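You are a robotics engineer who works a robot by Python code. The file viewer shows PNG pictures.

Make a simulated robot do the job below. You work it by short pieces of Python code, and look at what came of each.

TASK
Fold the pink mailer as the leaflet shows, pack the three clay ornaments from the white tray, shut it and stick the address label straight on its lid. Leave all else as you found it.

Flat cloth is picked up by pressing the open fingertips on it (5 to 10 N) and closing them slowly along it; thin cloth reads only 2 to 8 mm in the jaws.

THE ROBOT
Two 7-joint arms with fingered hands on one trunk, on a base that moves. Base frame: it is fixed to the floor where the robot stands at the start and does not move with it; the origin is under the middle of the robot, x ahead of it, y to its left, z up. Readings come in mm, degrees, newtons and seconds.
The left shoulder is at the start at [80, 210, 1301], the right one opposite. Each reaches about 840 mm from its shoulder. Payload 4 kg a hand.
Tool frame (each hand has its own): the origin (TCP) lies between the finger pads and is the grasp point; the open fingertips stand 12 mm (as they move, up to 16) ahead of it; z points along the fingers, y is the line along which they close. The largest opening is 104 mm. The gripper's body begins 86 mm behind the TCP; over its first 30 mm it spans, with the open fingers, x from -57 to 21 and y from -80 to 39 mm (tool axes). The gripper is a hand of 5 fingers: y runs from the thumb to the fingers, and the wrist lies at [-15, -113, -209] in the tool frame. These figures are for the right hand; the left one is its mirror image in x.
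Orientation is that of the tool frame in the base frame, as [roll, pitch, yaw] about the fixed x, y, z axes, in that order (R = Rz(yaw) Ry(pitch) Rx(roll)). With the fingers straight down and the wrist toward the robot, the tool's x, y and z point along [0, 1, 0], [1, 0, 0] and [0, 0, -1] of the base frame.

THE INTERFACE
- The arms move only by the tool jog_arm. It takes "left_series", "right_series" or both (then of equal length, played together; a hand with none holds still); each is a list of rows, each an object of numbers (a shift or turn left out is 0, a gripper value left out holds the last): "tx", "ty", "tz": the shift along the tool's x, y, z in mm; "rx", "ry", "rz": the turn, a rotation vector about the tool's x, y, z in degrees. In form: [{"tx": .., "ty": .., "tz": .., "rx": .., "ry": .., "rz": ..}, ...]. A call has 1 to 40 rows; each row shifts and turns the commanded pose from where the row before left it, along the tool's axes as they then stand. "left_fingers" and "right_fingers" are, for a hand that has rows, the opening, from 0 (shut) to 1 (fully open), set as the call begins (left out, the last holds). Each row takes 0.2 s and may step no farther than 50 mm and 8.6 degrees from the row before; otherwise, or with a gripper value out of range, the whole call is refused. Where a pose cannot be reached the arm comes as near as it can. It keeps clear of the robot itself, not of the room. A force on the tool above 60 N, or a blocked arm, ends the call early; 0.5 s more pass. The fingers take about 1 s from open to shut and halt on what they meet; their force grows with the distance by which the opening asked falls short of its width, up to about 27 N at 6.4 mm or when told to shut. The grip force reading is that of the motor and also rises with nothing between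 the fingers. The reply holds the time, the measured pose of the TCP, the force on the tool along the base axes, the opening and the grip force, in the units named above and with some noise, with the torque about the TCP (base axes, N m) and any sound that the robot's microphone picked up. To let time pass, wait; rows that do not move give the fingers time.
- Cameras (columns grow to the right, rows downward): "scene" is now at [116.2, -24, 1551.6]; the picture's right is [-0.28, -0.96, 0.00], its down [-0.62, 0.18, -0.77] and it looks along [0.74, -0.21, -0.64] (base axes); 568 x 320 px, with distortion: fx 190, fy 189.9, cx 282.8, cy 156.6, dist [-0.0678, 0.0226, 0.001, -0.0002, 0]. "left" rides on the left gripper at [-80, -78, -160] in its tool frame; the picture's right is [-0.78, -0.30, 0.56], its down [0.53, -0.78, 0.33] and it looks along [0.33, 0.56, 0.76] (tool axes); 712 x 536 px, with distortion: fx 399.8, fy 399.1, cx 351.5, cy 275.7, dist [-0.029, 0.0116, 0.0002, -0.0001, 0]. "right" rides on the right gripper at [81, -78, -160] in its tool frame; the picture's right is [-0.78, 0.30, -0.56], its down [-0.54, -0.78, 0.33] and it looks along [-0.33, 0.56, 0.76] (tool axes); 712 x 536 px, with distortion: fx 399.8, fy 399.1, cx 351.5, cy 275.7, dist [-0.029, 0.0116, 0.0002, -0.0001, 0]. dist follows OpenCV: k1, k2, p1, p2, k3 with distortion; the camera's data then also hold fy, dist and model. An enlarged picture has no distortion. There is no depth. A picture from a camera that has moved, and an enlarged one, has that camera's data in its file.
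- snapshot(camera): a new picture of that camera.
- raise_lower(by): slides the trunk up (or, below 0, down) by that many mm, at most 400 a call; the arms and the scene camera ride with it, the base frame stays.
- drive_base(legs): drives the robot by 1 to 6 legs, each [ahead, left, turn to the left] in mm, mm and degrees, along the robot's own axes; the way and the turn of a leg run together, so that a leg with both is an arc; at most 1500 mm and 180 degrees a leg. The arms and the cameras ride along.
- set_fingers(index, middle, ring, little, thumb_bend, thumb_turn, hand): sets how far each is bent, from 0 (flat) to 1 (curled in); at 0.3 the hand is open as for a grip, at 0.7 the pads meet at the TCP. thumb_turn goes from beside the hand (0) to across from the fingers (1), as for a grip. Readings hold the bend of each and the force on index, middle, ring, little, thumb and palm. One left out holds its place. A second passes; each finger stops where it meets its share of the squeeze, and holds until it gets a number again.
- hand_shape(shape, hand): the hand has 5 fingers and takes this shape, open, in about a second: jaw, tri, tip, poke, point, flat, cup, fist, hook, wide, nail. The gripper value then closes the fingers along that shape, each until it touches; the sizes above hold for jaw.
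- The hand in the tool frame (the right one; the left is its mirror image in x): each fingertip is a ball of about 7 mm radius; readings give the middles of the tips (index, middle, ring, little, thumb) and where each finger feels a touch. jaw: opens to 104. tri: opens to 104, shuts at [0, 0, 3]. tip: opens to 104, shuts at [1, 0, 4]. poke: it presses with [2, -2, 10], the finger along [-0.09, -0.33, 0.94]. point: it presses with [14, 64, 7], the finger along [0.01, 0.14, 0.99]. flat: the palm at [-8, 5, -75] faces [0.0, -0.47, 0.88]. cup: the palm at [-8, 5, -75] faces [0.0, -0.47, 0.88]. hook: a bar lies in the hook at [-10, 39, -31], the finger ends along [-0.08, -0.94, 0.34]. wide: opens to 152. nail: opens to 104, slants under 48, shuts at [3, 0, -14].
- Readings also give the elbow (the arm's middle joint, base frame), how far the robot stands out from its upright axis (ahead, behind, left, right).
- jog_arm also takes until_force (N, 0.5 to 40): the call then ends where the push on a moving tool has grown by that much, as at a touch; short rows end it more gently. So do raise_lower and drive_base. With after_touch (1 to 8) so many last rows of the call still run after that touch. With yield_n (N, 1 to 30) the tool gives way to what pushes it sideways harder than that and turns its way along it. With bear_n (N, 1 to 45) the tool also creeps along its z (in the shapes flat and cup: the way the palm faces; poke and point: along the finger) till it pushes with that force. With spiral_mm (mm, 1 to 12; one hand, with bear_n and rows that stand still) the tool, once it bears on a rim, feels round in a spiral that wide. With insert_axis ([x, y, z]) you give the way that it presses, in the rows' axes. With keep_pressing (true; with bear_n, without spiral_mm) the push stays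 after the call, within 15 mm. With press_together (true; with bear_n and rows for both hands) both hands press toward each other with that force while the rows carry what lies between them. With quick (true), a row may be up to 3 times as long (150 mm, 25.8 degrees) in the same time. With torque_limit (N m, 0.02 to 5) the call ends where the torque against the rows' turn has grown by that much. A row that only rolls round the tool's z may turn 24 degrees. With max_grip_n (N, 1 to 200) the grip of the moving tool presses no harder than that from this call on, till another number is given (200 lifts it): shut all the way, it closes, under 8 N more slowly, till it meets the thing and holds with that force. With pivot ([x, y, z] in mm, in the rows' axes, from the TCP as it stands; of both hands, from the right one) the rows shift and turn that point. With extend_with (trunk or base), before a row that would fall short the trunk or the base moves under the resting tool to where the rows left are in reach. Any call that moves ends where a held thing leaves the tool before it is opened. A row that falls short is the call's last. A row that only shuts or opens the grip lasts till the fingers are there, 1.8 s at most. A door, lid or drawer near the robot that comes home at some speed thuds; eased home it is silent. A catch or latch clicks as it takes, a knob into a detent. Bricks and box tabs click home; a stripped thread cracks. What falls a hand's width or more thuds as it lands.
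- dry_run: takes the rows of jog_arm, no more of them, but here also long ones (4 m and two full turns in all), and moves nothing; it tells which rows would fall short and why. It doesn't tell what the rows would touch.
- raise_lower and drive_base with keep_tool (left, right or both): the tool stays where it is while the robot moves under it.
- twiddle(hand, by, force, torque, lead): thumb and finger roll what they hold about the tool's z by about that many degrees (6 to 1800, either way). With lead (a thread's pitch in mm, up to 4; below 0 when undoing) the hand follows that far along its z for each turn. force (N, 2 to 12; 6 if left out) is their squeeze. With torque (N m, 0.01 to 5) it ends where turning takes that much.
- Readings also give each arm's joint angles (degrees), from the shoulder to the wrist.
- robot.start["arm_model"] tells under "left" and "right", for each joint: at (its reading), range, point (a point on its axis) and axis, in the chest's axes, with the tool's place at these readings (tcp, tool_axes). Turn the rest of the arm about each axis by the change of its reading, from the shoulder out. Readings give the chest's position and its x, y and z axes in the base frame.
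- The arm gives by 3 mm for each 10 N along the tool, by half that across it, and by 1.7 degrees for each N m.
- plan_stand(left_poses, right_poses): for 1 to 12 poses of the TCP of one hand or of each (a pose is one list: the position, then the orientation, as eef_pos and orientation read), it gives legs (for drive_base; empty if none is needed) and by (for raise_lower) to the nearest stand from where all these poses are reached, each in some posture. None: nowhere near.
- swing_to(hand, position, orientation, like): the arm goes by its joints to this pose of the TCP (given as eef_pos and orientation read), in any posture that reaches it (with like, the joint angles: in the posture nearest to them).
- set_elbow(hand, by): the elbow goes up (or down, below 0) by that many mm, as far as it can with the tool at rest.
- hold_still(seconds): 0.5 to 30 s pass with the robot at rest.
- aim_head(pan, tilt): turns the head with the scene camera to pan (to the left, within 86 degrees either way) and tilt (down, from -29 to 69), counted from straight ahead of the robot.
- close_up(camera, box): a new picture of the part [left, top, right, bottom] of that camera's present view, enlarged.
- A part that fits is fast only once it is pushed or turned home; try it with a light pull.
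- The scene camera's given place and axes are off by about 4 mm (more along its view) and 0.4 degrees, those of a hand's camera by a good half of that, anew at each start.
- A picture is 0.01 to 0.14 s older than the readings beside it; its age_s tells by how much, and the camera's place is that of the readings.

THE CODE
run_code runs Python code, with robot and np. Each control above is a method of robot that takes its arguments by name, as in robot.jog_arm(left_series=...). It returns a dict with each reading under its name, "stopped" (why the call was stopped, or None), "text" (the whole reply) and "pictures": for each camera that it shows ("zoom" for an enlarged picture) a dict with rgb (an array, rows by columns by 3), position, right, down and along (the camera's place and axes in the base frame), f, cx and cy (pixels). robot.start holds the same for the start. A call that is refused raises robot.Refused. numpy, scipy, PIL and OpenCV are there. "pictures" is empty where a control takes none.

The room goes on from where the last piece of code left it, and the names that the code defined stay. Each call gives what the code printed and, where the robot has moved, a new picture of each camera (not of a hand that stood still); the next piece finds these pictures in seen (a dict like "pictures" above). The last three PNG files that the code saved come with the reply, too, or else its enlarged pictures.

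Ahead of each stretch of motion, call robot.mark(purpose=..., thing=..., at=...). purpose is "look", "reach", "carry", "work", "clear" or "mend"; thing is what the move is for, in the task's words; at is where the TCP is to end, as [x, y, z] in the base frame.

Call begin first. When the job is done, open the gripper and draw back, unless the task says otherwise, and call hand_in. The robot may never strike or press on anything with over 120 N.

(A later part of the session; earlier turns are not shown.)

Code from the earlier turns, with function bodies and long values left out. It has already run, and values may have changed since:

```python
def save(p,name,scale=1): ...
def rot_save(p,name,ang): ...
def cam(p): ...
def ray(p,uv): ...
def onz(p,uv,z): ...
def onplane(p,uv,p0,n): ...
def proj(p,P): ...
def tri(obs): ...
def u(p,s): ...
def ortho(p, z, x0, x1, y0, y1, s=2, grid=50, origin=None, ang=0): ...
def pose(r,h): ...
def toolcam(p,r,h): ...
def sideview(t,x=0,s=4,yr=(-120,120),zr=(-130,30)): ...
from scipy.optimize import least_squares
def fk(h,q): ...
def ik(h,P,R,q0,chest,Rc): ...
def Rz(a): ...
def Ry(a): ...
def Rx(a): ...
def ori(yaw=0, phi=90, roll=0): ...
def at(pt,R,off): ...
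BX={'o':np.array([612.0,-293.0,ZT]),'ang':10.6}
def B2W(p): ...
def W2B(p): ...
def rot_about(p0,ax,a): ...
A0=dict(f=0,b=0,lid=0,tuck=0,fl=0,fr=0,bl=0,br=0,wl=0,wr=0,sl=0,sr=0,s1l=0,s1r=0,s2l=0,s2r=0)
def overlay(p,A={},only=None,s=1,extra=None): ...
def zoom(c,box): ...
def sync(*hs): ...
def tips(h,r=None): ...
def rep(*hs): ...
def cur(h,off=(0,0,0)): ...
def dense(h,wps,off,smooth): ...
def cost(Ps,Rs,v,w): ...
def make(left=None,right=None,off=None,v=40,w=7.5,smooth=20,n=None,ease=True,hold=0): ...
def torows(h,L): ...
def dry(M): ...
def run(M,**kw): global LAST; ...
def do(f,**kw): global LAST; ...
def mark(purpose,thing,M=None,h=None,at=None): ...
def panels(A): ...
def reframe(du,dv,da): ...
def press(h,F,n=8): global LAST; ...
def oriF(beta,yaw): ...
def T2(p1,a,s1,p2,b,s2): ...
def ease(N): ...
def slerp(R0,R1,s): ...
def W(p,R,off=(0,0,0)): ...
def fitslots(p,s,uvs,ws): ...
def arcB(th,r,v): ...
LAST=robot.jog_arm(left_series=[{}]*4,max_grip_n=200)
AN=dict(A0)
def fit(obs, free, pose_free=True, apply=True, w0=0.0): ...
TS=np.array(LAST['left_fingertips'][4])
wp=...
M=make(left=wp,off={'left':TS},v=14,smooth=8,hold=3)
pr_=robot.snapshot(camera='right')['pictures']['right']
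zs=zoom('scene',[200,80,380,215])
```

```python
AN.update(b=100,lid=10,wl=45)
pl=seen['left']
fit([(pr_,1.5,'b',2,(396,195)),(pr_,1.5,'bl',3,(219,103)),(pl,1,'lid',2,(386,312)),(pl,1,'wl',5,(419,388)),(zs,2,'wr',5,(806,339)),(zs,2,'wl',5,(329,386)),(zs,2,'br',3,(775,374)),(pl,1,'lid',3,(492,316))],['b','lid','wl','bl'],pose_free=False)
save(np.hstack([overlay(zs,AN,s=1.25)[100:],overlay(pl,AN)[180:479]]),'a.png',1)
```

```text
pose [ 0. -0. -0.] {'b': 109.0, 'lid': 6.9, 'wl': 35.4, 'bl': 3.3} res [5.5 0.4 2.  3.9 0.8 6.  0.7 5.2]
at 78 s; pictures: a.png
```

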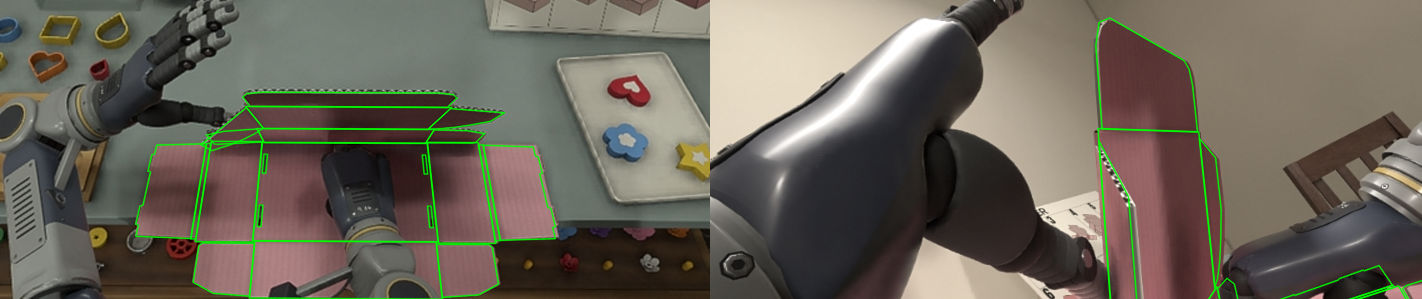

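```python
TS=np.array(LAST['left_fingertips'][4])
M=make(left=[(arcB(98,146,124),ori(-83,15)),(arcB(76,150,126),ori(-78,16))],off={'left':TS},v=18,smooth=8);dry(M);mark('clear','pink mailer back wall',M);run(M)
pr_=robot.snapshot(camera='right')['pictures']['right'];save(pr_,'a.png',1.5)
```

```text
DRY {'left': 7} every row is in reach
left fingertips at the last pose, as now bent (base frame): [[593.0, -203.0, 1116.0], [617.0, -201.0, 1124.0], [635.0, -188.0, 1117.0], [647.0, -162.0, 1102.0], [605.0, -181.0, 970.0]]
t 80.4 stopped None ["left joints allow a turn about the tool's z of: [80.0, -250.0]"]
  left tcp [104.  114.5 198.1] err [2.5 0.4 0.9] 0.2 F [1.  0.4 0.3] w 135.4 ff [0.0, 0.1, 0.0, 0.0, 0.6, 0.1] q [4, 34, 21, 56, 100, -100, -88]
    idx [ 94.1 107.6 294.8] mid [116.5 105.1 301.8] thumb [102.6 126.  146.6]
at 80 s; pictures: scene, left, a.png
```

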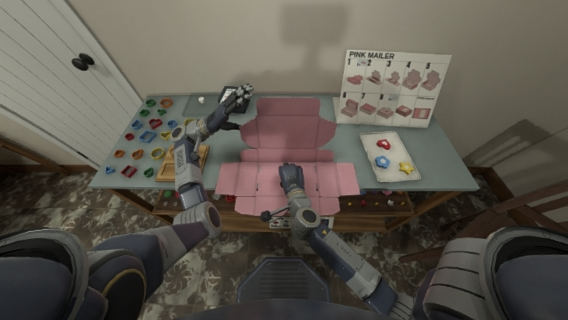

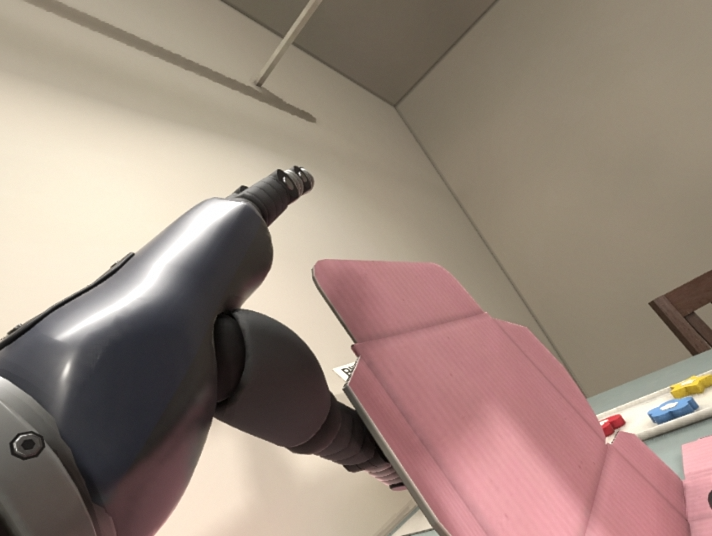

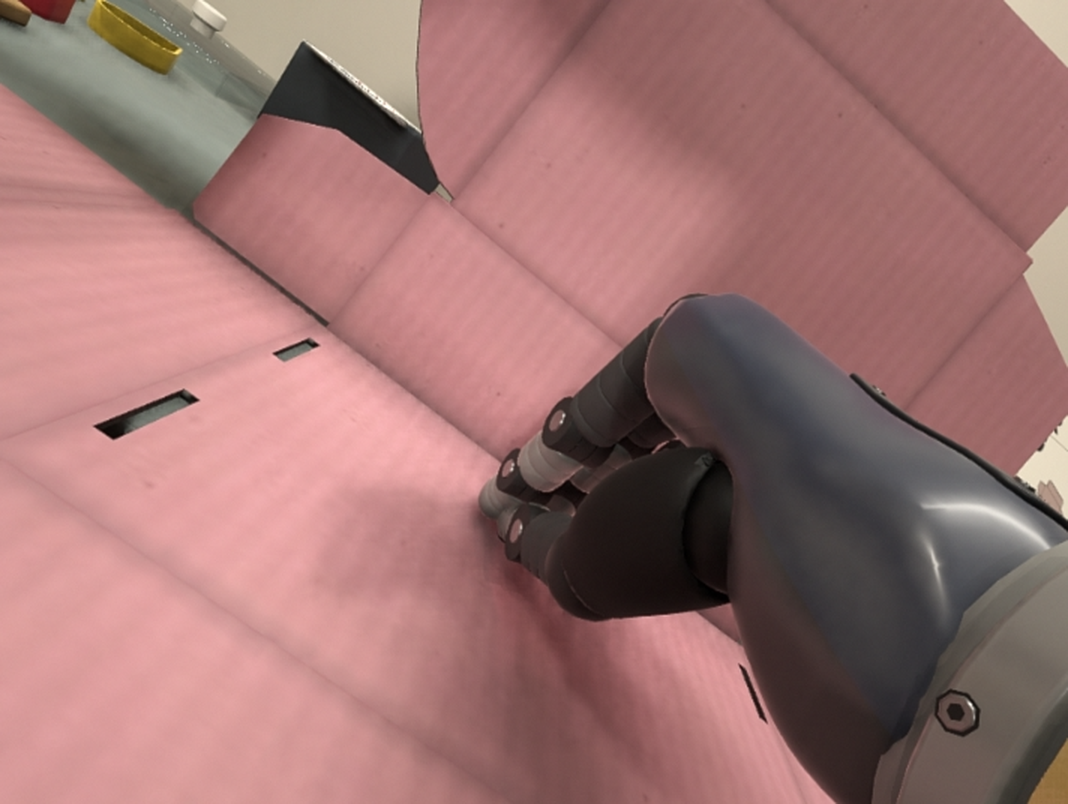

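```python
AN.update(b=75,lid=0,wl=20)
pl=seen['left']
fit([(pr_,1.5,'b',2,(432,194)),(pr_,1.5,'bl',3,(262,113)),(pl,1,'lid',2,(351,347)),(pl,1,'wl',5,(346,383)),(pl,1,'lid',3,(487,312)),(pr_,1.5,'lid',3,(1032,261))],['b','lid','wl','bl'],pose_free=False)
for k in range(2):
    do('hold_still',seconds=0.5);print(LAST['left_finger forces'],[l for l in LAST['text'].split('\n') if 'left' in l and 'force' in l],LAST.get('left_touch'))
    break
```

```text
pose [-0.  0.  0.] {'b': 70.0, 'lid': 11.9, 'wl': 25.8, 'bl': 7.2} res [2.9 2.7 2.5 0.1 2.8 0.6]
[0.1, 0.0, 0.0, 0.0, 0.7, 0.0] ['left_wrist_force: [0.9, 0.7, -0.5]', 'left_mean force: [0.58, 0.38, -0.4]', 'left_finger_force: 0.1', 'left_finger forces: [0.1, 0.0, 0.0, 0.0, 0.7, 0.0]'] [None, None, None, None, [-6.4, -51.8, 4.0]]
at 81 s; pictures: scene
```

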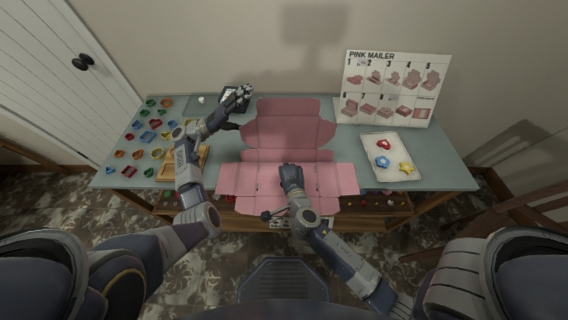

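```python
TS=np.array(LAST['left_fingertips'][4])
p,R=cur('right')
M=make(left=[(arcB(64,150,122),ori(-73,18)),(arcB(52,150,116),ori(-70,21))],off={'left':TS},v=18,smooth=8);dry(M);run(M)
print(LAST.get('left_touch'))
pr_=robot.snapshot(camera='right')['pictures']['right'];save(pr_,'a.png',1.5)
```

```text
DRY {'left': 6} every row is in reach
left fingertips at the last pose, as now bent (base frame): [[667.0, -214.0, 1089.0], [690.0, -210.0, 1096.0], [706.0, -193.0, 1090.0], [714.0, -165.0, 1076.0], [663.0, -182.0, 942.0]]
t 82.5 stopped None ["left joints allow a turn about the tool's z of: [60.0, -260.0]"]
  left tcp [170.2  99.6 170.8] err [ 1.7 -0.1 -0.1] 0.2 F [1.1 0.2 0.2] w 135.8 ff [0.0, 0.0, 0.1, 0.0, 0.8, 0.1] q [4, 41, 20, 45, 93, -90, -96]
    idx [164.3  83.4 266.7] mid [187.   83.4 273.1] thumb [159.3 114.2 119.6]
[None, None, None, None, [-11.4, -29.0, -56.0]]
at 82 s; pictures: scene, left, a.png
```

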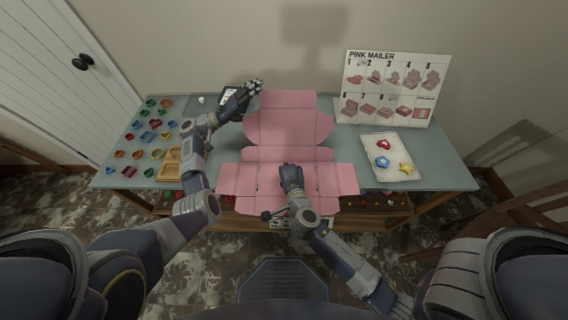

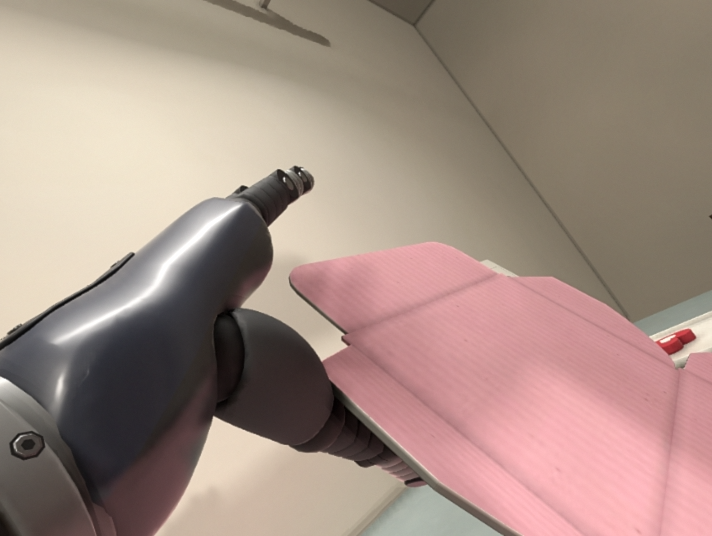

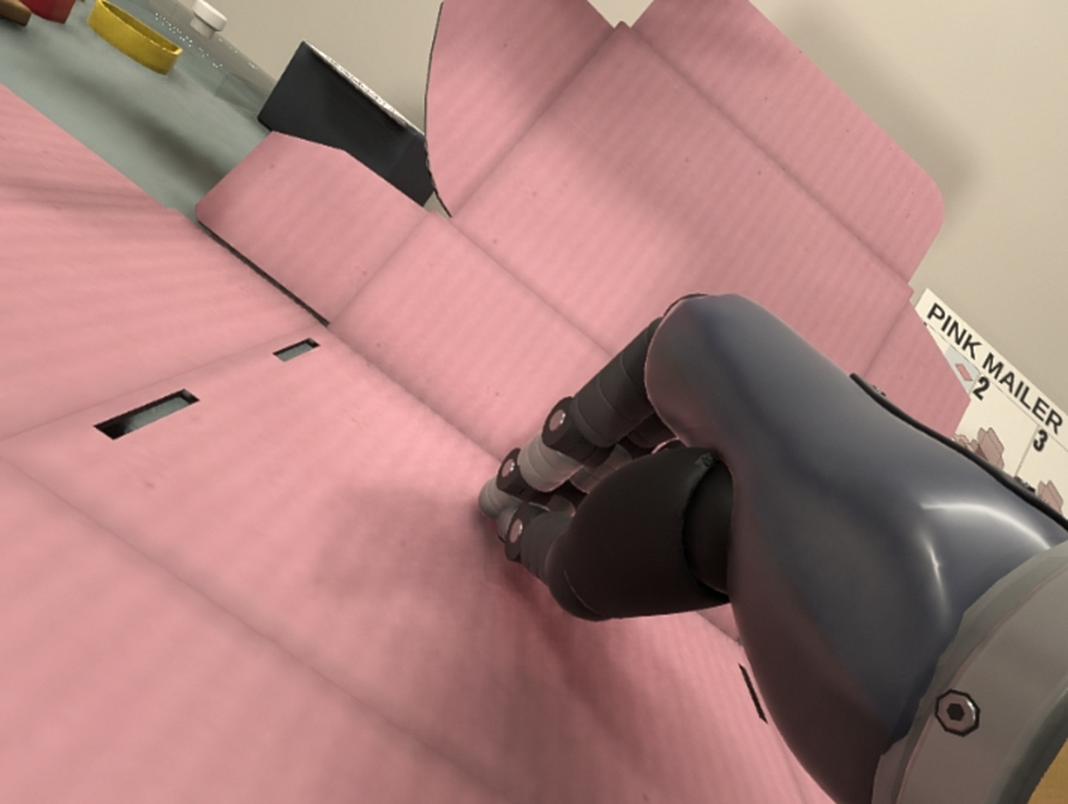

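```python
pl=seen['left'];AN.update(b=50,lid=5)
fit([(pr_,1.5,'b',2,(428,208)),(pr_,1.5,'bl',3,(272,131)),(pl,1,'lid',2,(342,339)),(pr_,1.5,'lid',2,(623,21)),(pr_,1.5,'lid',3,(913,290)),(pr_,1.5,'wl',4,(442,3))],['b','lid','wl'],pose_free=False)
M=make(left=[(arcB(42,150,120),ori(-69,24)),(arcB(33,150,124),ori(-67,28))],off={'left':TS},v=14,smooth=8);dry(M);run(M)
print(LAST.get('left_touch'))
pr_=robot.snapshot(camera='right')['pictures']['right'];save(pr_,'a.png',1.5)
```

```text
pose [-0.  0.  0.] {'b': 56.4, 'lid': 5.3, 'wl': 26.5} res [3.7 3.6 1.8 0.8 0.9 0.9]
DRY {'left': 6} every row is in reach
left fingertips at the last pose, as now bent (base frame): [[710.0, -215.0, 1048.0], [733.0, -210.0, 1053.0], [748.0, -192.0, 1048.0], [753.0, -162.0, 1037.0], [689.0, -170.0, 906.0]]
t 84.1 stopped None ["left joints allow a turn about the tool's z of: [20.0, -230.0]"]
  left tcp [206.6 103.1 130.2] err [ 1.4  0.7 -1.7] 0.2 F [ 0.3  0.7 -0.1] w 135.8 ff [0.1, 0.1, 0.0, 0.0, 0.8, 0.1] q [6, 47, 17, 33, 88, -85, -103]
    idx [206.   75.9 223.8] mid [229.1  76.5 229.2] thumb [192.5 122.7  81.5]
[None, None, None, None, [-10.0, -28.7, -57.0]]
at 84 s; pictures: scene, left, a.png
```

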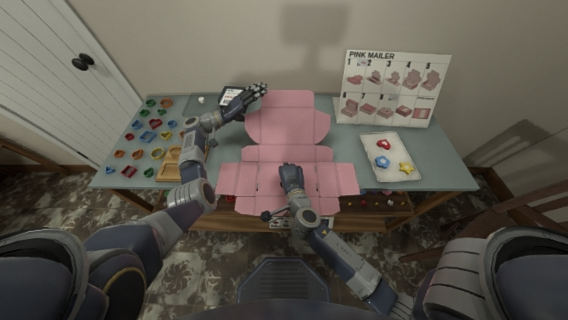

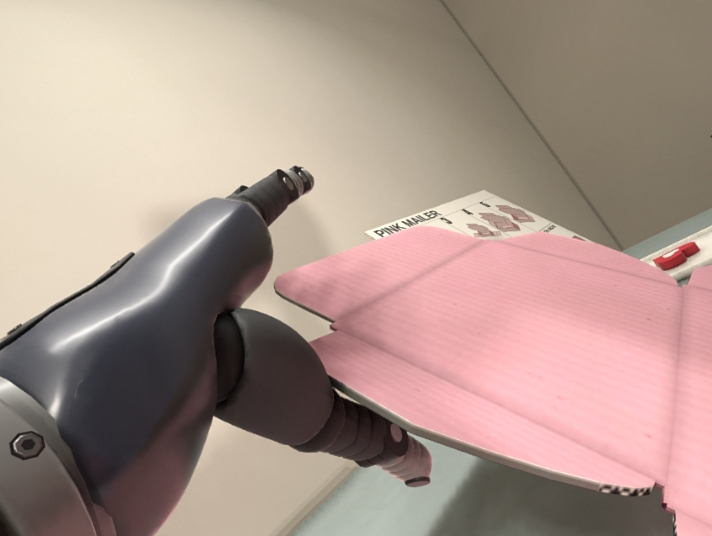

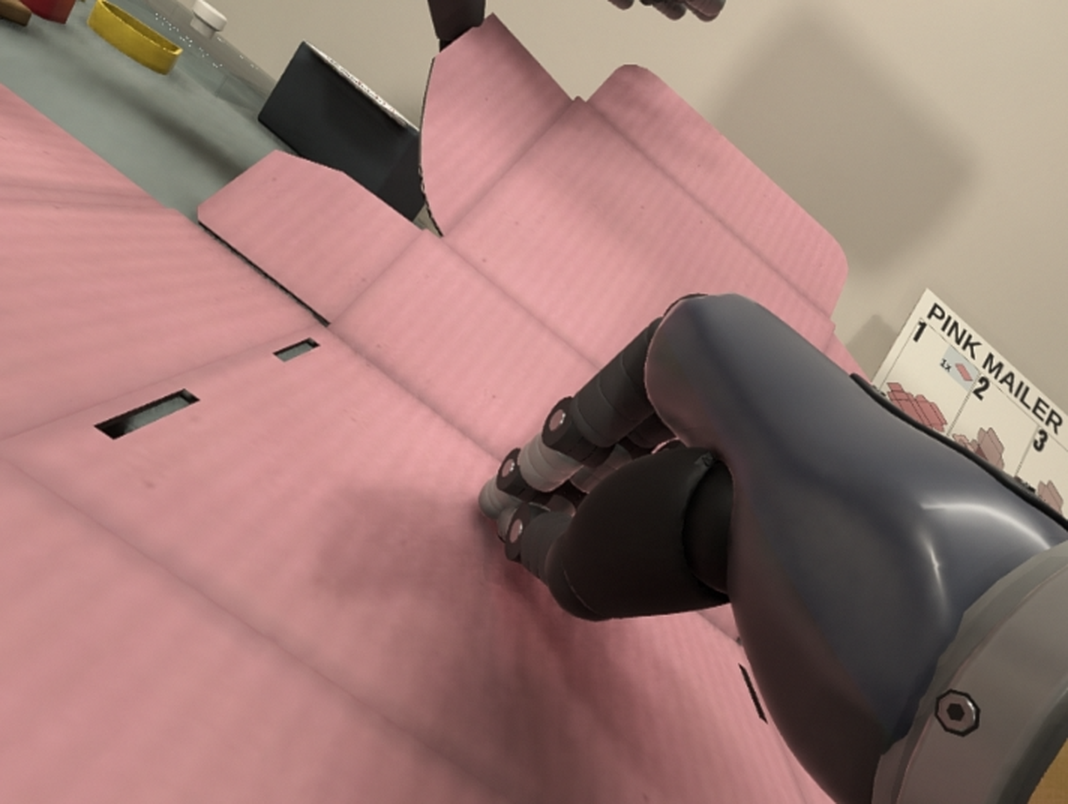

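```python
pl=seen['left'];AN.update(b=40,lid=5)
fit([(pr_,1.5,'b',2,(425,228)),(pr_,1.5,'bl',3,(276,150)),(pl,1,'lid',2,(331,326)),(pr_,1.5,'lid',2,(578,97)),(pr_,1.5,'wl',5,(494,14))],['b','lid','wl'],pose_free=False)
do('hold_still',seconds=3);print([l for l in LAST['text'].split('\n') if l.startswith('left') and ('force' in l or 'torque' in l or 'touch' in l)])
print(np.array(LAST['left_mean force'])@Rz(BX['ang']))
p2=robot.snapshot(camera='right')['pictures']['right']
print(np.abs(p2['rgb'].astype(float)-pr_['rgb']).mean())
save(np.hstack([zoom('right',[250,0,450,150])['rgb'],zoom('left',[250,200,560,500])['rgb']]),'a.png')
```

```text
pose [-0.  0.  0.] {'b': 42.3, 'lid': 4.6, 'wl': 24.2} res [2.9 3.8 0.9 1.2 0.4]
['left_wrist_force: [0.4, 0.7, 0.0]', 'left_mean force: [0.01, 0.62, 0.17]', 'left_ft_torque: [0.01, 0.01, -0.06]', 'left_finger_force: 0.4', 'left_finger forces: [0.1, 0.0, 0.1, 0.0, 0.4, 0.0]', 'left_touch: [-, -, -, -, [-9.3, -28.9, -57.2]]']
[0.1 0.6 0.2]
2.720504744535748
at 87 s; pictures: scene, a.png
```

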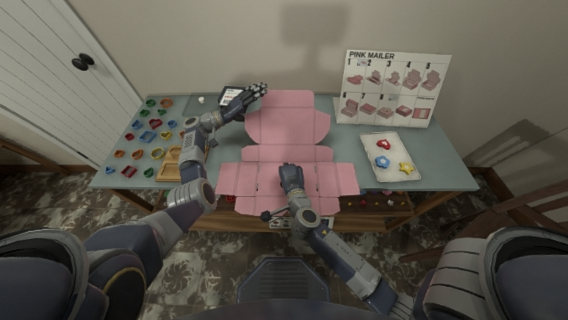

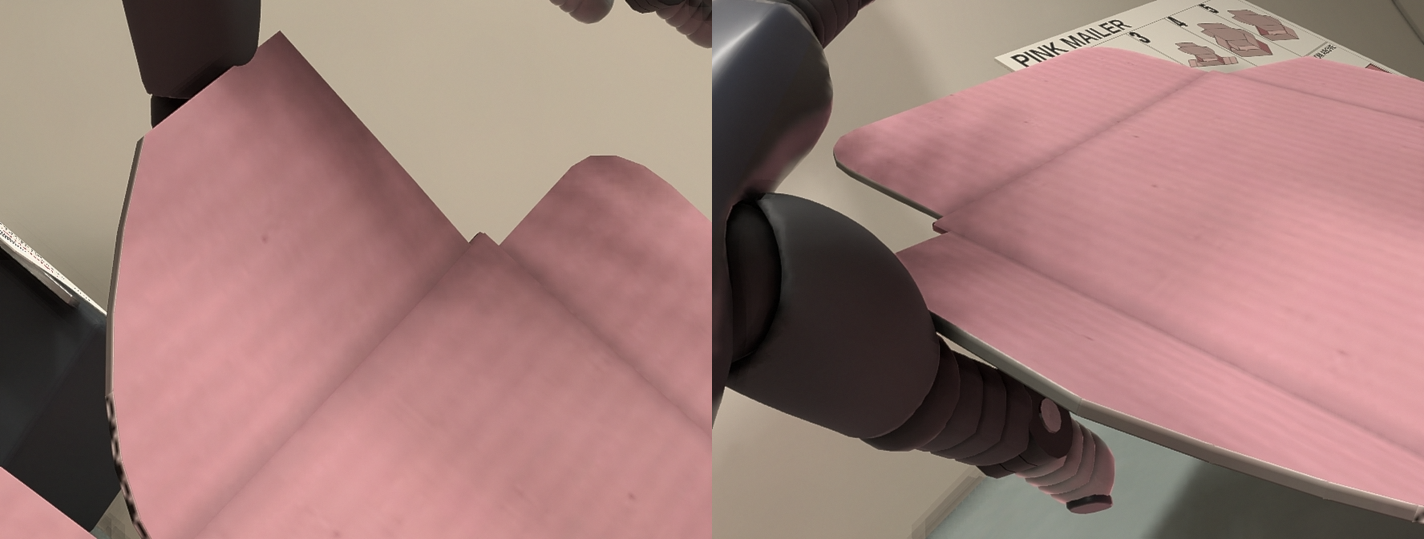

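```python
p,R=cur('left');pr,Rr=cur('right')
M=make(left=[(p+[2,8,-3],R)],right=[((8,14,28),Rr)],n=3);mark('reach','pink mailer base',at=B2W([-75,15,-45]));run(M)
do('hand_shape',shape='flat',hand='right');sync('right');print(LAST['right_fingertips'])
FM=np.array([-11,106,-18.5]);RH=ori(6,72)
M=make(right=[((30,22,60),ori(8,66)),((24,22,16),RH)],off={'right':FM},v=25);dry(M);run(M)
print(LAST['right_fingertips'])
M=make(right=[((24,22,-12),RH)],off={'right':FM},v=3,ease=False);run(M,until_force=14);print(tips('right'))
```

```text
t 88.1 stopped None ["left joints allow a turn about the tool's z of: [20.0, -230.0]", "right joints allow a turn about the tool's z of: [290.0, -10.0]"]
  left tcp [209.7 110.4 128.5] err [ 2.5 -0.  -0.4] 0.3 F [ 0.2 -0.6 -0.1] w 135.9 ff [0.0, 0.1, 0.1, 0.1, 0.0, 0.0] q [7, 48, 17, 31, 87, -86, -104]
    idx [209.3  83.2 222.1] mid [232.3  83.9 227.5] thumb [195.6 129.9  79.8]
  right tcp [ 8.3 12.1 26.6] err [ 0.3 -1.9 -1.4] 0.2 F [-0.4  0.4  0.2] w 0.0 ff [0.0, 0.1, 0.1, 0.1, 0.1, 0.0] q [-47, -12, 3, 103, -60, -36, 65]
    idx [12.7 19.2 24.6] mid [15.6  2.3 25.8] thumb [ 8.  11.1 24.2]
[[10.7, 92.6, -19.2], [-11.6, 99.8, -12.1], [-31.3, 92.0, -17.7], [-56.6, 69.2, -29.5], [44.4, 54.3, -45.4]]
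DRY {'right': 6} every row is in reach
right fingertips at the last pose, as now bent (base frame): [[521.0, -281.0, 836.0], [536.0, -299.0, 832.0], [533.0, -322.0, 835.0], [516.0, -353.0, 840.0], [469.0, -261.0, 849.0]]
t 90.6 stopped None ["right joints allow a turn about the tool's z of: [190.0, -160.0]"]
  right tcp [-72.3  21.6 -35.8] err [-0.5 -1.4 -1.4] 0.3 F [-0.3 -0.4  0.2] w 0.0 ff [0.1, 0.1, 0.0, 0.0, 0.0, 0.0] q [-49, -12, -7, 103, -49, -60, 63]
    idx [10.1 42.3 16. ] mid [23.  20.6 15.3] thumb [-37.3  65.2  27.3]
[[11.9, 96.0, -23.2], [-11.0, 105.8, -19.1], [-32.2, 96.9, -23.5], [-54.7, 75.3, -36.2], [39.5, 57.0, -48.0]]
t 93.1 stopped None ["right joints allow a turn about the tool's z of: [190.0, -200.0]"]
  right tcp [-70.8  22.4 -55.2] err [ 0.9 -0.6  7.2] 2.4 F [-2.6 -0.8 12.3] w 0.0 ff [3.2, 4.7, 3.6, 0.2, 0.1, 0.0] q [-49, -12, -8, 98, -54, -55, 70]
    idx [ 9.9 42.9  5. ] mid [24.1 21.   4.7] thumb [-39.6  66.7   8.5]
[[  9.9  42.9   5. ]
 [ 24.1  21.    4.7]
 [ 16.6  -1.4   3.8]
 [ -7.5 -26.1   4.9]
 [-39.6  66.7   8.5]]
at 93 s; pictures: scene, right, left
```

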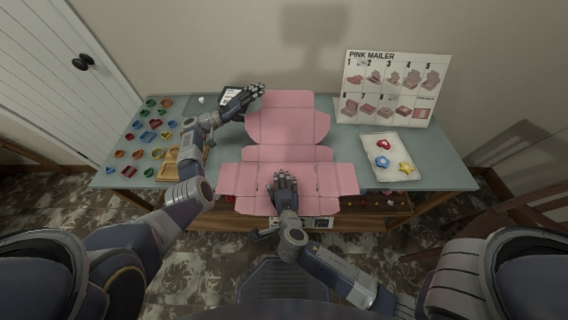

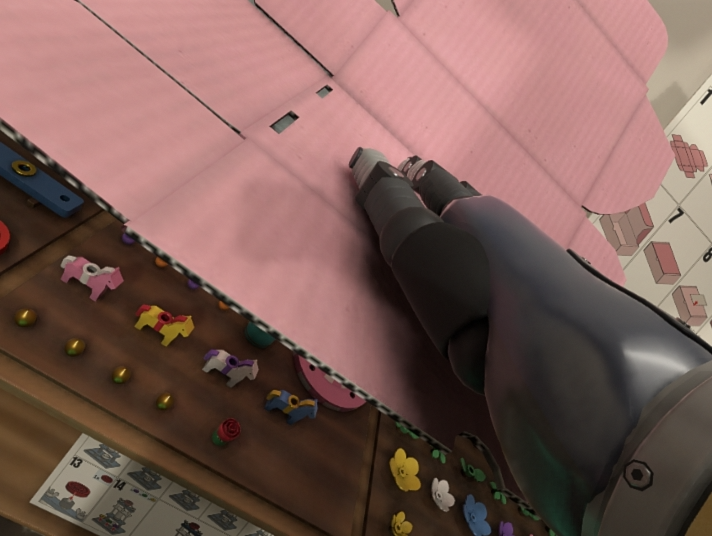

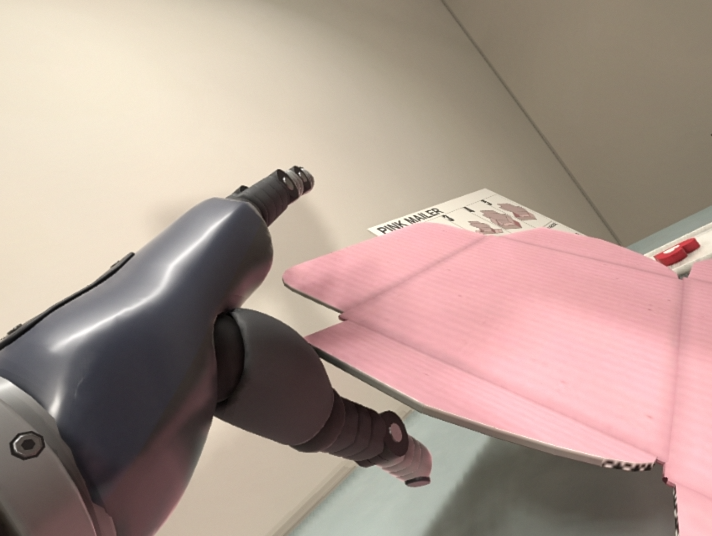

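```python
robot.mark(purpose='work',thing='pink mailer back wall',at=B2W([-42,112,120]).round().tolist())
do('set_fingers',hand='left',thumb_bend=0.65);TS=np.array(LAST['left_fingertips'][4]);print(TS,cur('left',TS)[0])
wp=[(arcB(th,r_,v_),ori(y_,ph)) for th,r_,v_,y_,ph in [(48,150,114,-68,20),(62,152,110,-73,15),(76,152,108,-78,12),(90,152,108,-81,12),(104,152,108,-82,14),(117,150,107,-78,19),(129,150,106,-73,25),(140,150,105,-68,31)]]
M=make(left=wp,off={'left':TS},v=20,smooth=8,hold=3);dry(M);run(M)
def mf(h): return np.array(LAST[h+'_mean force'])@Rz(BX['ang'])
print(mf('left'),LAST['left_fingertips'][4],LAST.get('left_touch'))
for k in range(2):
    do('hold_still',seconds=3);print(LAST['t'],mf('left'),LAST['left_finger forces'],tips('left')[4],mf('right'))
pr_=robot.snapshot(camera='right')['pictures']['right'];save(pr_,'a.png',1);zs=zoom('scene',[200,110,380,245]);save(zs,'b.png',2)
```

```text
[  2.4 -28.2   6.1] [206.4 118.6 101.2]
DRY {'left': 19} every row is in reach
left fingertips at the last pose, as now bent (base frame): [[469.0, -269.0, 1040.0], [493.0, -265.0, 1045.0], [507.0, -247.0, 1040.0], [513.0, -216.0, 1031.0], [461.0, -228.0, 921.0]]
t 98.7 stopped None ["left joints allow a turn about the tool's z of: [130.0, -200.0]"]
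  left tcp [-41.1  95.4 126. ] err [ 1.5 -0.1  0.8] 0.1 F [0.7 1.  1.4] w 125.0 ff [0.0, 0.1, 0.0, 0.0, 2.2, 0.0] q [-1, -2, 21, 97, 97, -89, -86]
    idx [-40.8  63.7 218.2] mid [-17.7  63.6 223.2] thumb [-34.  118.5  89.4]
[1.5 1.  1.1] [15.2, -41.1, 2.7] [None, None, None, None, [11.6, -49.7, 7.3]]
101.7 [1.3 1.  1.6] [0.0, 0.0, 0.0, 0.0, 2.1, 0.0] [-34.  118.5  89.4] [ 1.2 -1.1 14.5]
104.7 [1.2 0.9 1.5] [0.0, 0.0, 0.1, 0.1, 2.0, 0.0] [-34.1 118.5  89.4] [ 1.3 -1.  14.7]
at 105 s; pictures: scene, right, left, a.png, b.png
```

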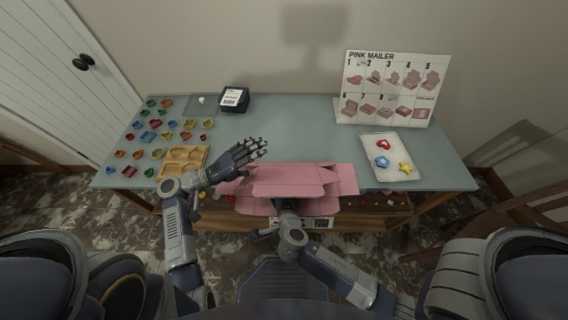

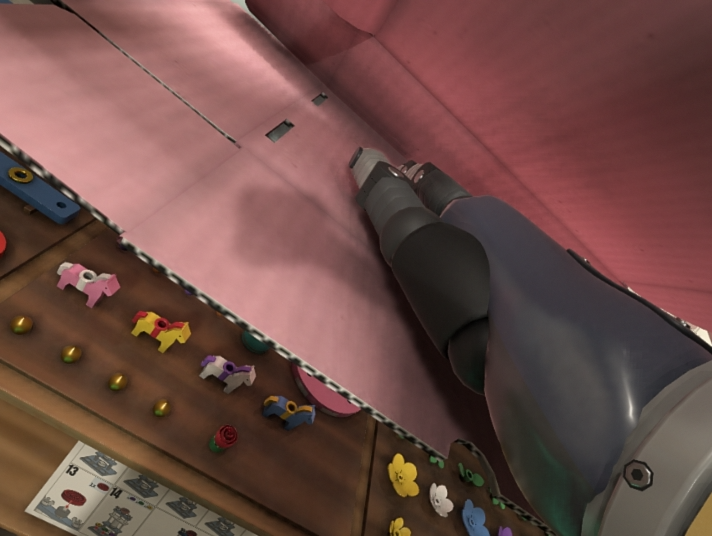

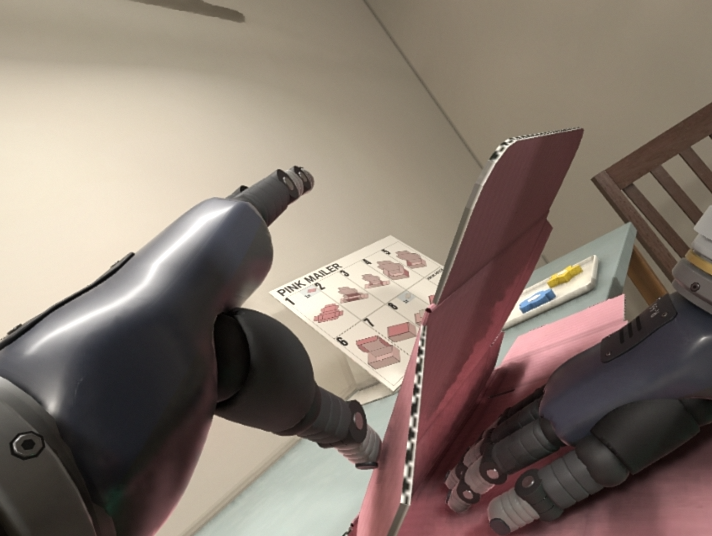

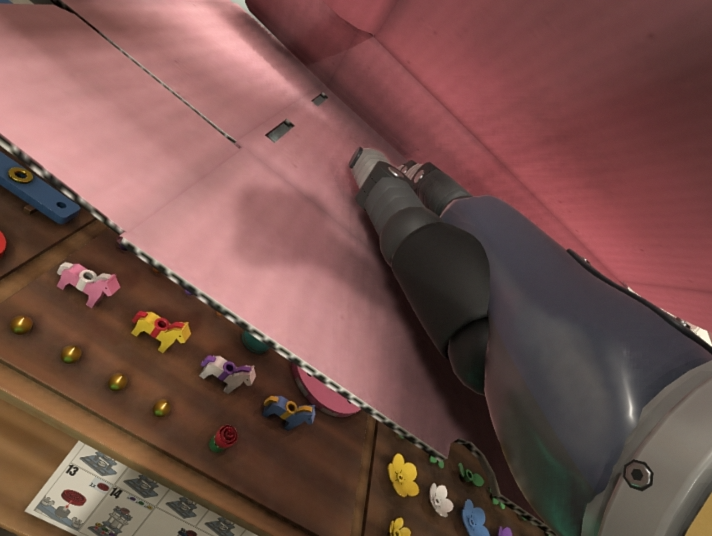

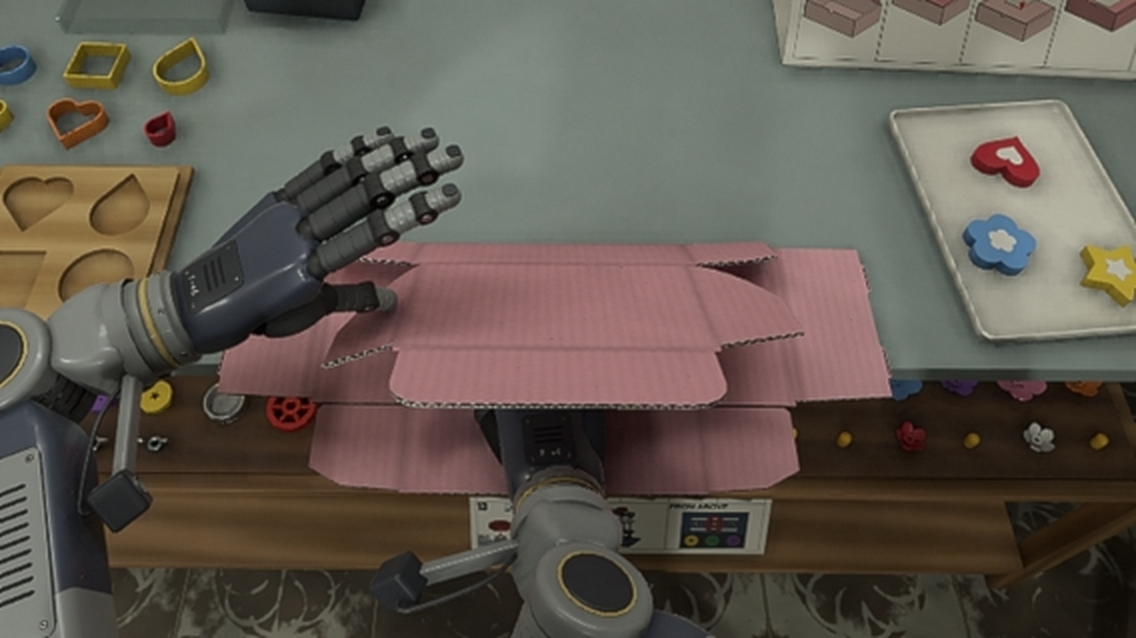

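```python
pl=seen['left'];AN.update(b=135,lid=7,wl=30)
fit([(pr_,1,'lid',1,(373,35)),(pr_,1,'slotl-1',3,(276,141)),(pr_,1,'slotl-1',0,(294,128)),(pr_,1,'f',2,(118,239)),(pl,1,'lid',2,(424,308)),(pl,1,'wl',5,(403,500)),(zs,2,'wl',5,(322,366)),(zs,2,'wr',5,(803,334)),(zs,2,'lid',2,(393,348)),(zs,2,'lid',3,(720,349)),(zs,2,'s2r',1,(890,396)),(zs,2,'s2l',1,(220,392))],['b','lid','wl'])
print(panels(AN)['tuck'],panels(AN)['lid'],panels(AN)['wl'])
P,R=pose(LAST,'right');print('R wrist',W2B(P+R@np.array([-15,-113,-209])),'cam',W2B(pr_['position']))
save(overlay(pl,AN,s=1.5),'a.png')
```

```text
pose [ 1.1  0.3 -0.1] {'b': 137.8, 'lid': 6.1, 'wl': 27.9} res [1.4 1.4 1.3 2.2 1.  2.2 1.  1.2 0.4 1.6 2.6 1.9]
[[ -92.8  -97.   130. ]
 [ -92.8   97.   130. ]
 [-127.9   97.   155.5]
 [-139.3   90.9  163.8]
 [-144.2   76.8  167.4]
 [-144.2  -76.8  167.4]
 [-139.3  -90.9  163.8]
 [-127.9  -97.   155.5]] [[  19.9 -101.5   47.9]
 [  19.9  101.5   47.9]
 [ -92.8  101.5  130. ]
 [ -92.8 -101.5  130. ]] [[ 18.3 101.5  49.1]
 [ 12.4 112.7  46.1]
 [ -1.1 127.   46.6]
 [-19.9 140.3  51.5]
 [-45.6 154.6  60.9]
 [-87.7 154.6  91.5]
 [-87.9 101.5 126.4]]
R wrist [-249.8  -10.4  103.2] cam [-208.1   89.    70.4]
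at 105 s; pictures: a.png
```

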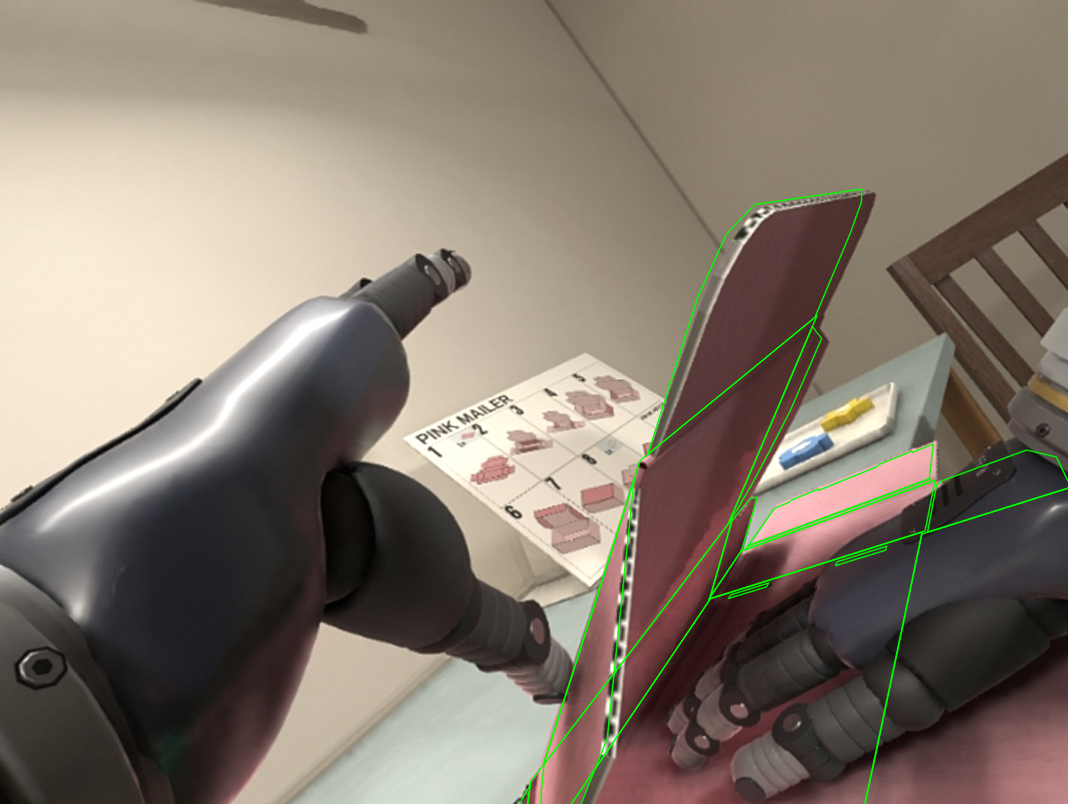

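```python
TS=np.array(LAST['left_fingertips'][4]);p=cur('left',TS)[0];print(p,np.degrees(np.arctan2(p[2]-1.5,p[0]-71)),np.hypot(p[2]-1.5,p[0]-71))
M=make(left=[(arcB(146,140,116),ori(-66,34)),(arcB(152,140,115),ori(-64,37))],off={'left':TS},v=9,smooth=4,hold=4);dry(M);run(M)
print(mf('left'),LAST['left_fingertips'][4],LAST.get('left_touch'))
p149=robot.snapshot(camera='left')['pictures']['left'];z149=zoom('scene',[200,110,380,245]);save(z149,'b.png',1)
wp=[(arcB(th,r_,v_),ori(y_,ph)) for th,r_,v_,y_,ph in [(138,140,116,-69,30),(124,140,116,-75,23),(110,140,116,-80,17)]]
M=make(left=wp,off={'left':TS},v=22,smooth=8,hold=4);mark('clear','pink mailer back wall',M);run(M);print(mf('left'),LAST.get('left_touch'))
wp=[(arcB(th,r_,v_),ori(y_,ph)) for th,r_,v_,y_,ph in [(95,140,118,-82,14),(80,140,122,-81,14),(66,140,128,-78,16)]]
M=make(left=wp,off={'left':TS},v=22,smooth=8,hold=3);dry(M);run(M);print(mf('left'),LAST.get('left_touch'))
pr_=robot.snapshot(camera='right')['pictures']['right'];save(pr_,'a.png',1.5)
```

```text
[-37.  118.2  88.6] 141.11547951572774 138.76770567997795
DRY {'left': 9} every row is in reach
left fingertips at the last pose, as now bent (base frame): [[466.0, -285.0, 1013.0], [489.0, -280.0, 1017.0], [503.0, -260.0, 1013.0], [506.0, -229.0, 1006.0], [452.0, -220.0, 890.0]]
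t 106.8 stopped None ["left joints allow a turn about the tool's z of: [260.0, -190.0]"]
  left tcp [-53.7  88.1 102.7] err [2.7 0.  1. ] 0.5 F [1.8 1.6 3. ] w 124.3 ff [0.0, 0.0, 0.0, 0.1, 4.2, 0.0] q [-2, -9, 19, 102, 92, -82, -86]
    idx [-47.4  47.3 191. ] mid [-24.1  48.3 195.2] thumb [-48.2 116.1  70. ]
[2.9 2.2 3. ] [17.0, -39.9, 1.7] [None, None, None, None, [15.0, -48.1, 7.3]]
t 110.0 stopped None ["left joints allow a turn about the tool's z of: [100.0, -160.0]"]
  left tcp [ 11.2 102.4 172.6] err [ 1.4 -1.7 -0.6] 0.2 F [0.3 0.7 1.2] w 136.4 ff [0.1, 0.0, 0.0, 0.0, 0.3, 0.0] q [2, 18, 22, 74, 104, -102, -85]
    idx [  1.2  94.1 269.2] mid [ 23.5  90.6 276.1] thumb [ 20.4 118.5 120.7]
[0.6 0.4 0.5] [None, None, None, None, [4.9, -55.8, 3.9]]
DRY {'left': 10} every row is in reach
left fingertips at the last pose, as now bent (base frame): [[608.0, -198.0, 1089.0], [631.0, -197.0, 1096.0], [649.0, -183.0, 1089.0], [661.0, -157.0, 1074.0], [623.0, -172.0, 941.0]]
t 112.2 stopped None ["left joints allow a turn about the tool's z of: [30.0, -260.0]"]
  left tcp [116.4 116.1 169.1] err [ 1.5 -0.2 -0.5] 0.1 F [-1.  -0.5  0.3] w 137.4 ff [0.0, 0.0, 0.0, 0.0, 0.0, 0.0] q [6, 38, 20, 45, 98, -102, -95]
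    idx [106.1 109.4 265.8] mid [128.5 106.9 272.9] thumb [124.8 132.  116. ]
[-0.1  0.3 -0.1] None
at 112 s; pictures: scene, left, b.png, a.png
```

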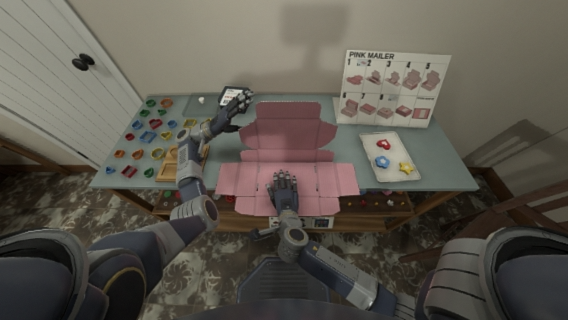

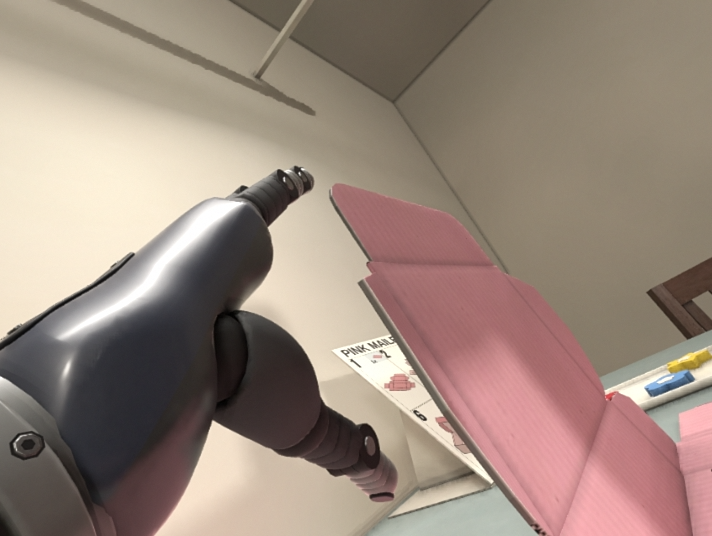

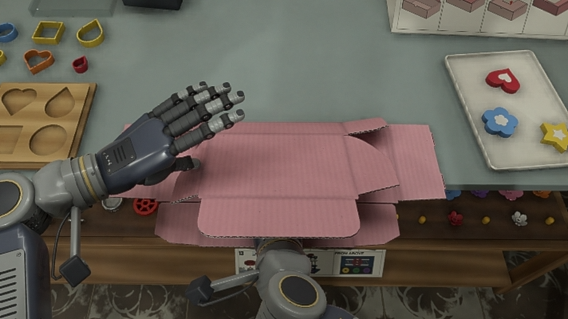

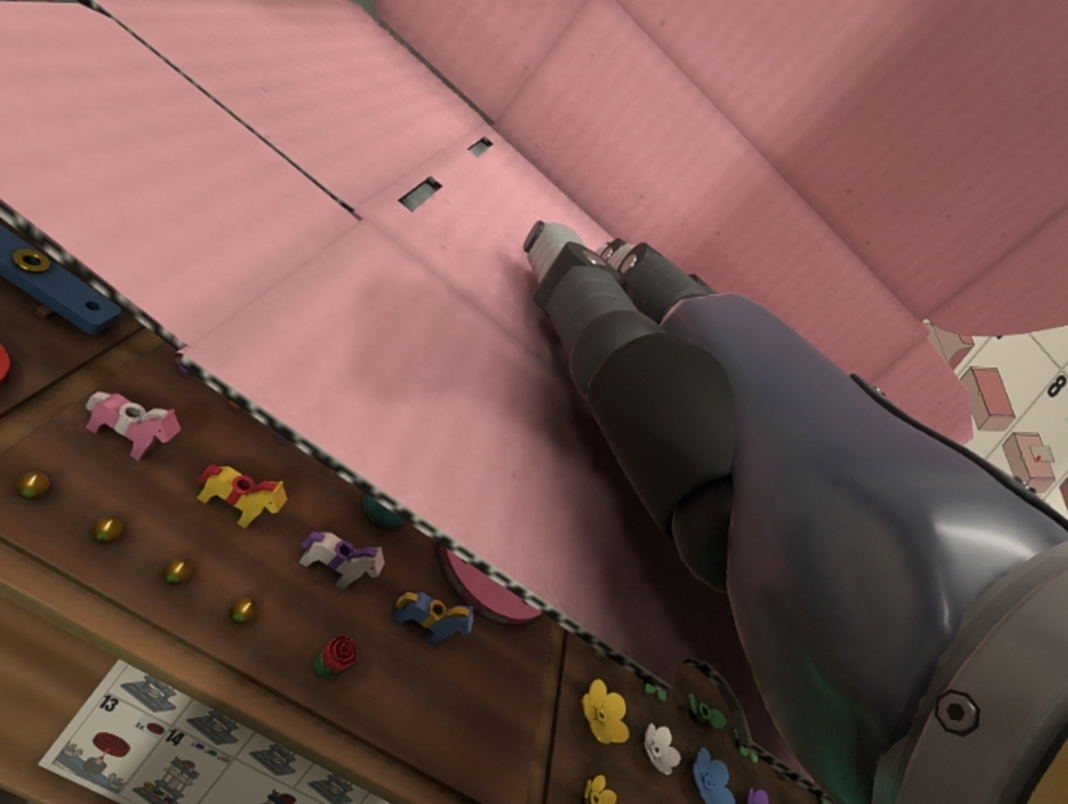

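```python
pl=seen['left']
AN.update(b=148,lid=7)
fit([(z149,1,'wr',5,(399,185)),(z149,1,'lid',2,(201,197)),(z149,1,'lid',3,(358,198)),(z149,1,'br',3,(387,124))],['b','lid'],pose_free=False,apply=False)
AN.update(b=80,lid=3,wl=20)
fit([(pr_,1.5,'b',3,(926,319)),(pl,1,'lid',2,(367,263)),(pl,1,'wl',5,(361,281)),(pl,1,'lid',3,(499,267)),(pl,1,'b',3,(606,402))],['b','lid','wl'],pose_free=False)
save(np.hstack([overlay(p149,{**AN,'b':147,'lid':10,'wl':30},only=['tuck','lid','wl','b']),overlay(pl,AN)]),'a.png')
```

```text
pose [-0. -0.  0.] {'b': 128.6, 'lid': 36.8} res [4.  2.8 4.1 2. ]
pose [-0.  0. -0.] {'b': 74.8, 'lid': 12.3, 'wl': 22.2} res [3.7 2.2 2.  4.7 5.9]
at 112 s; pictures: a.png
```

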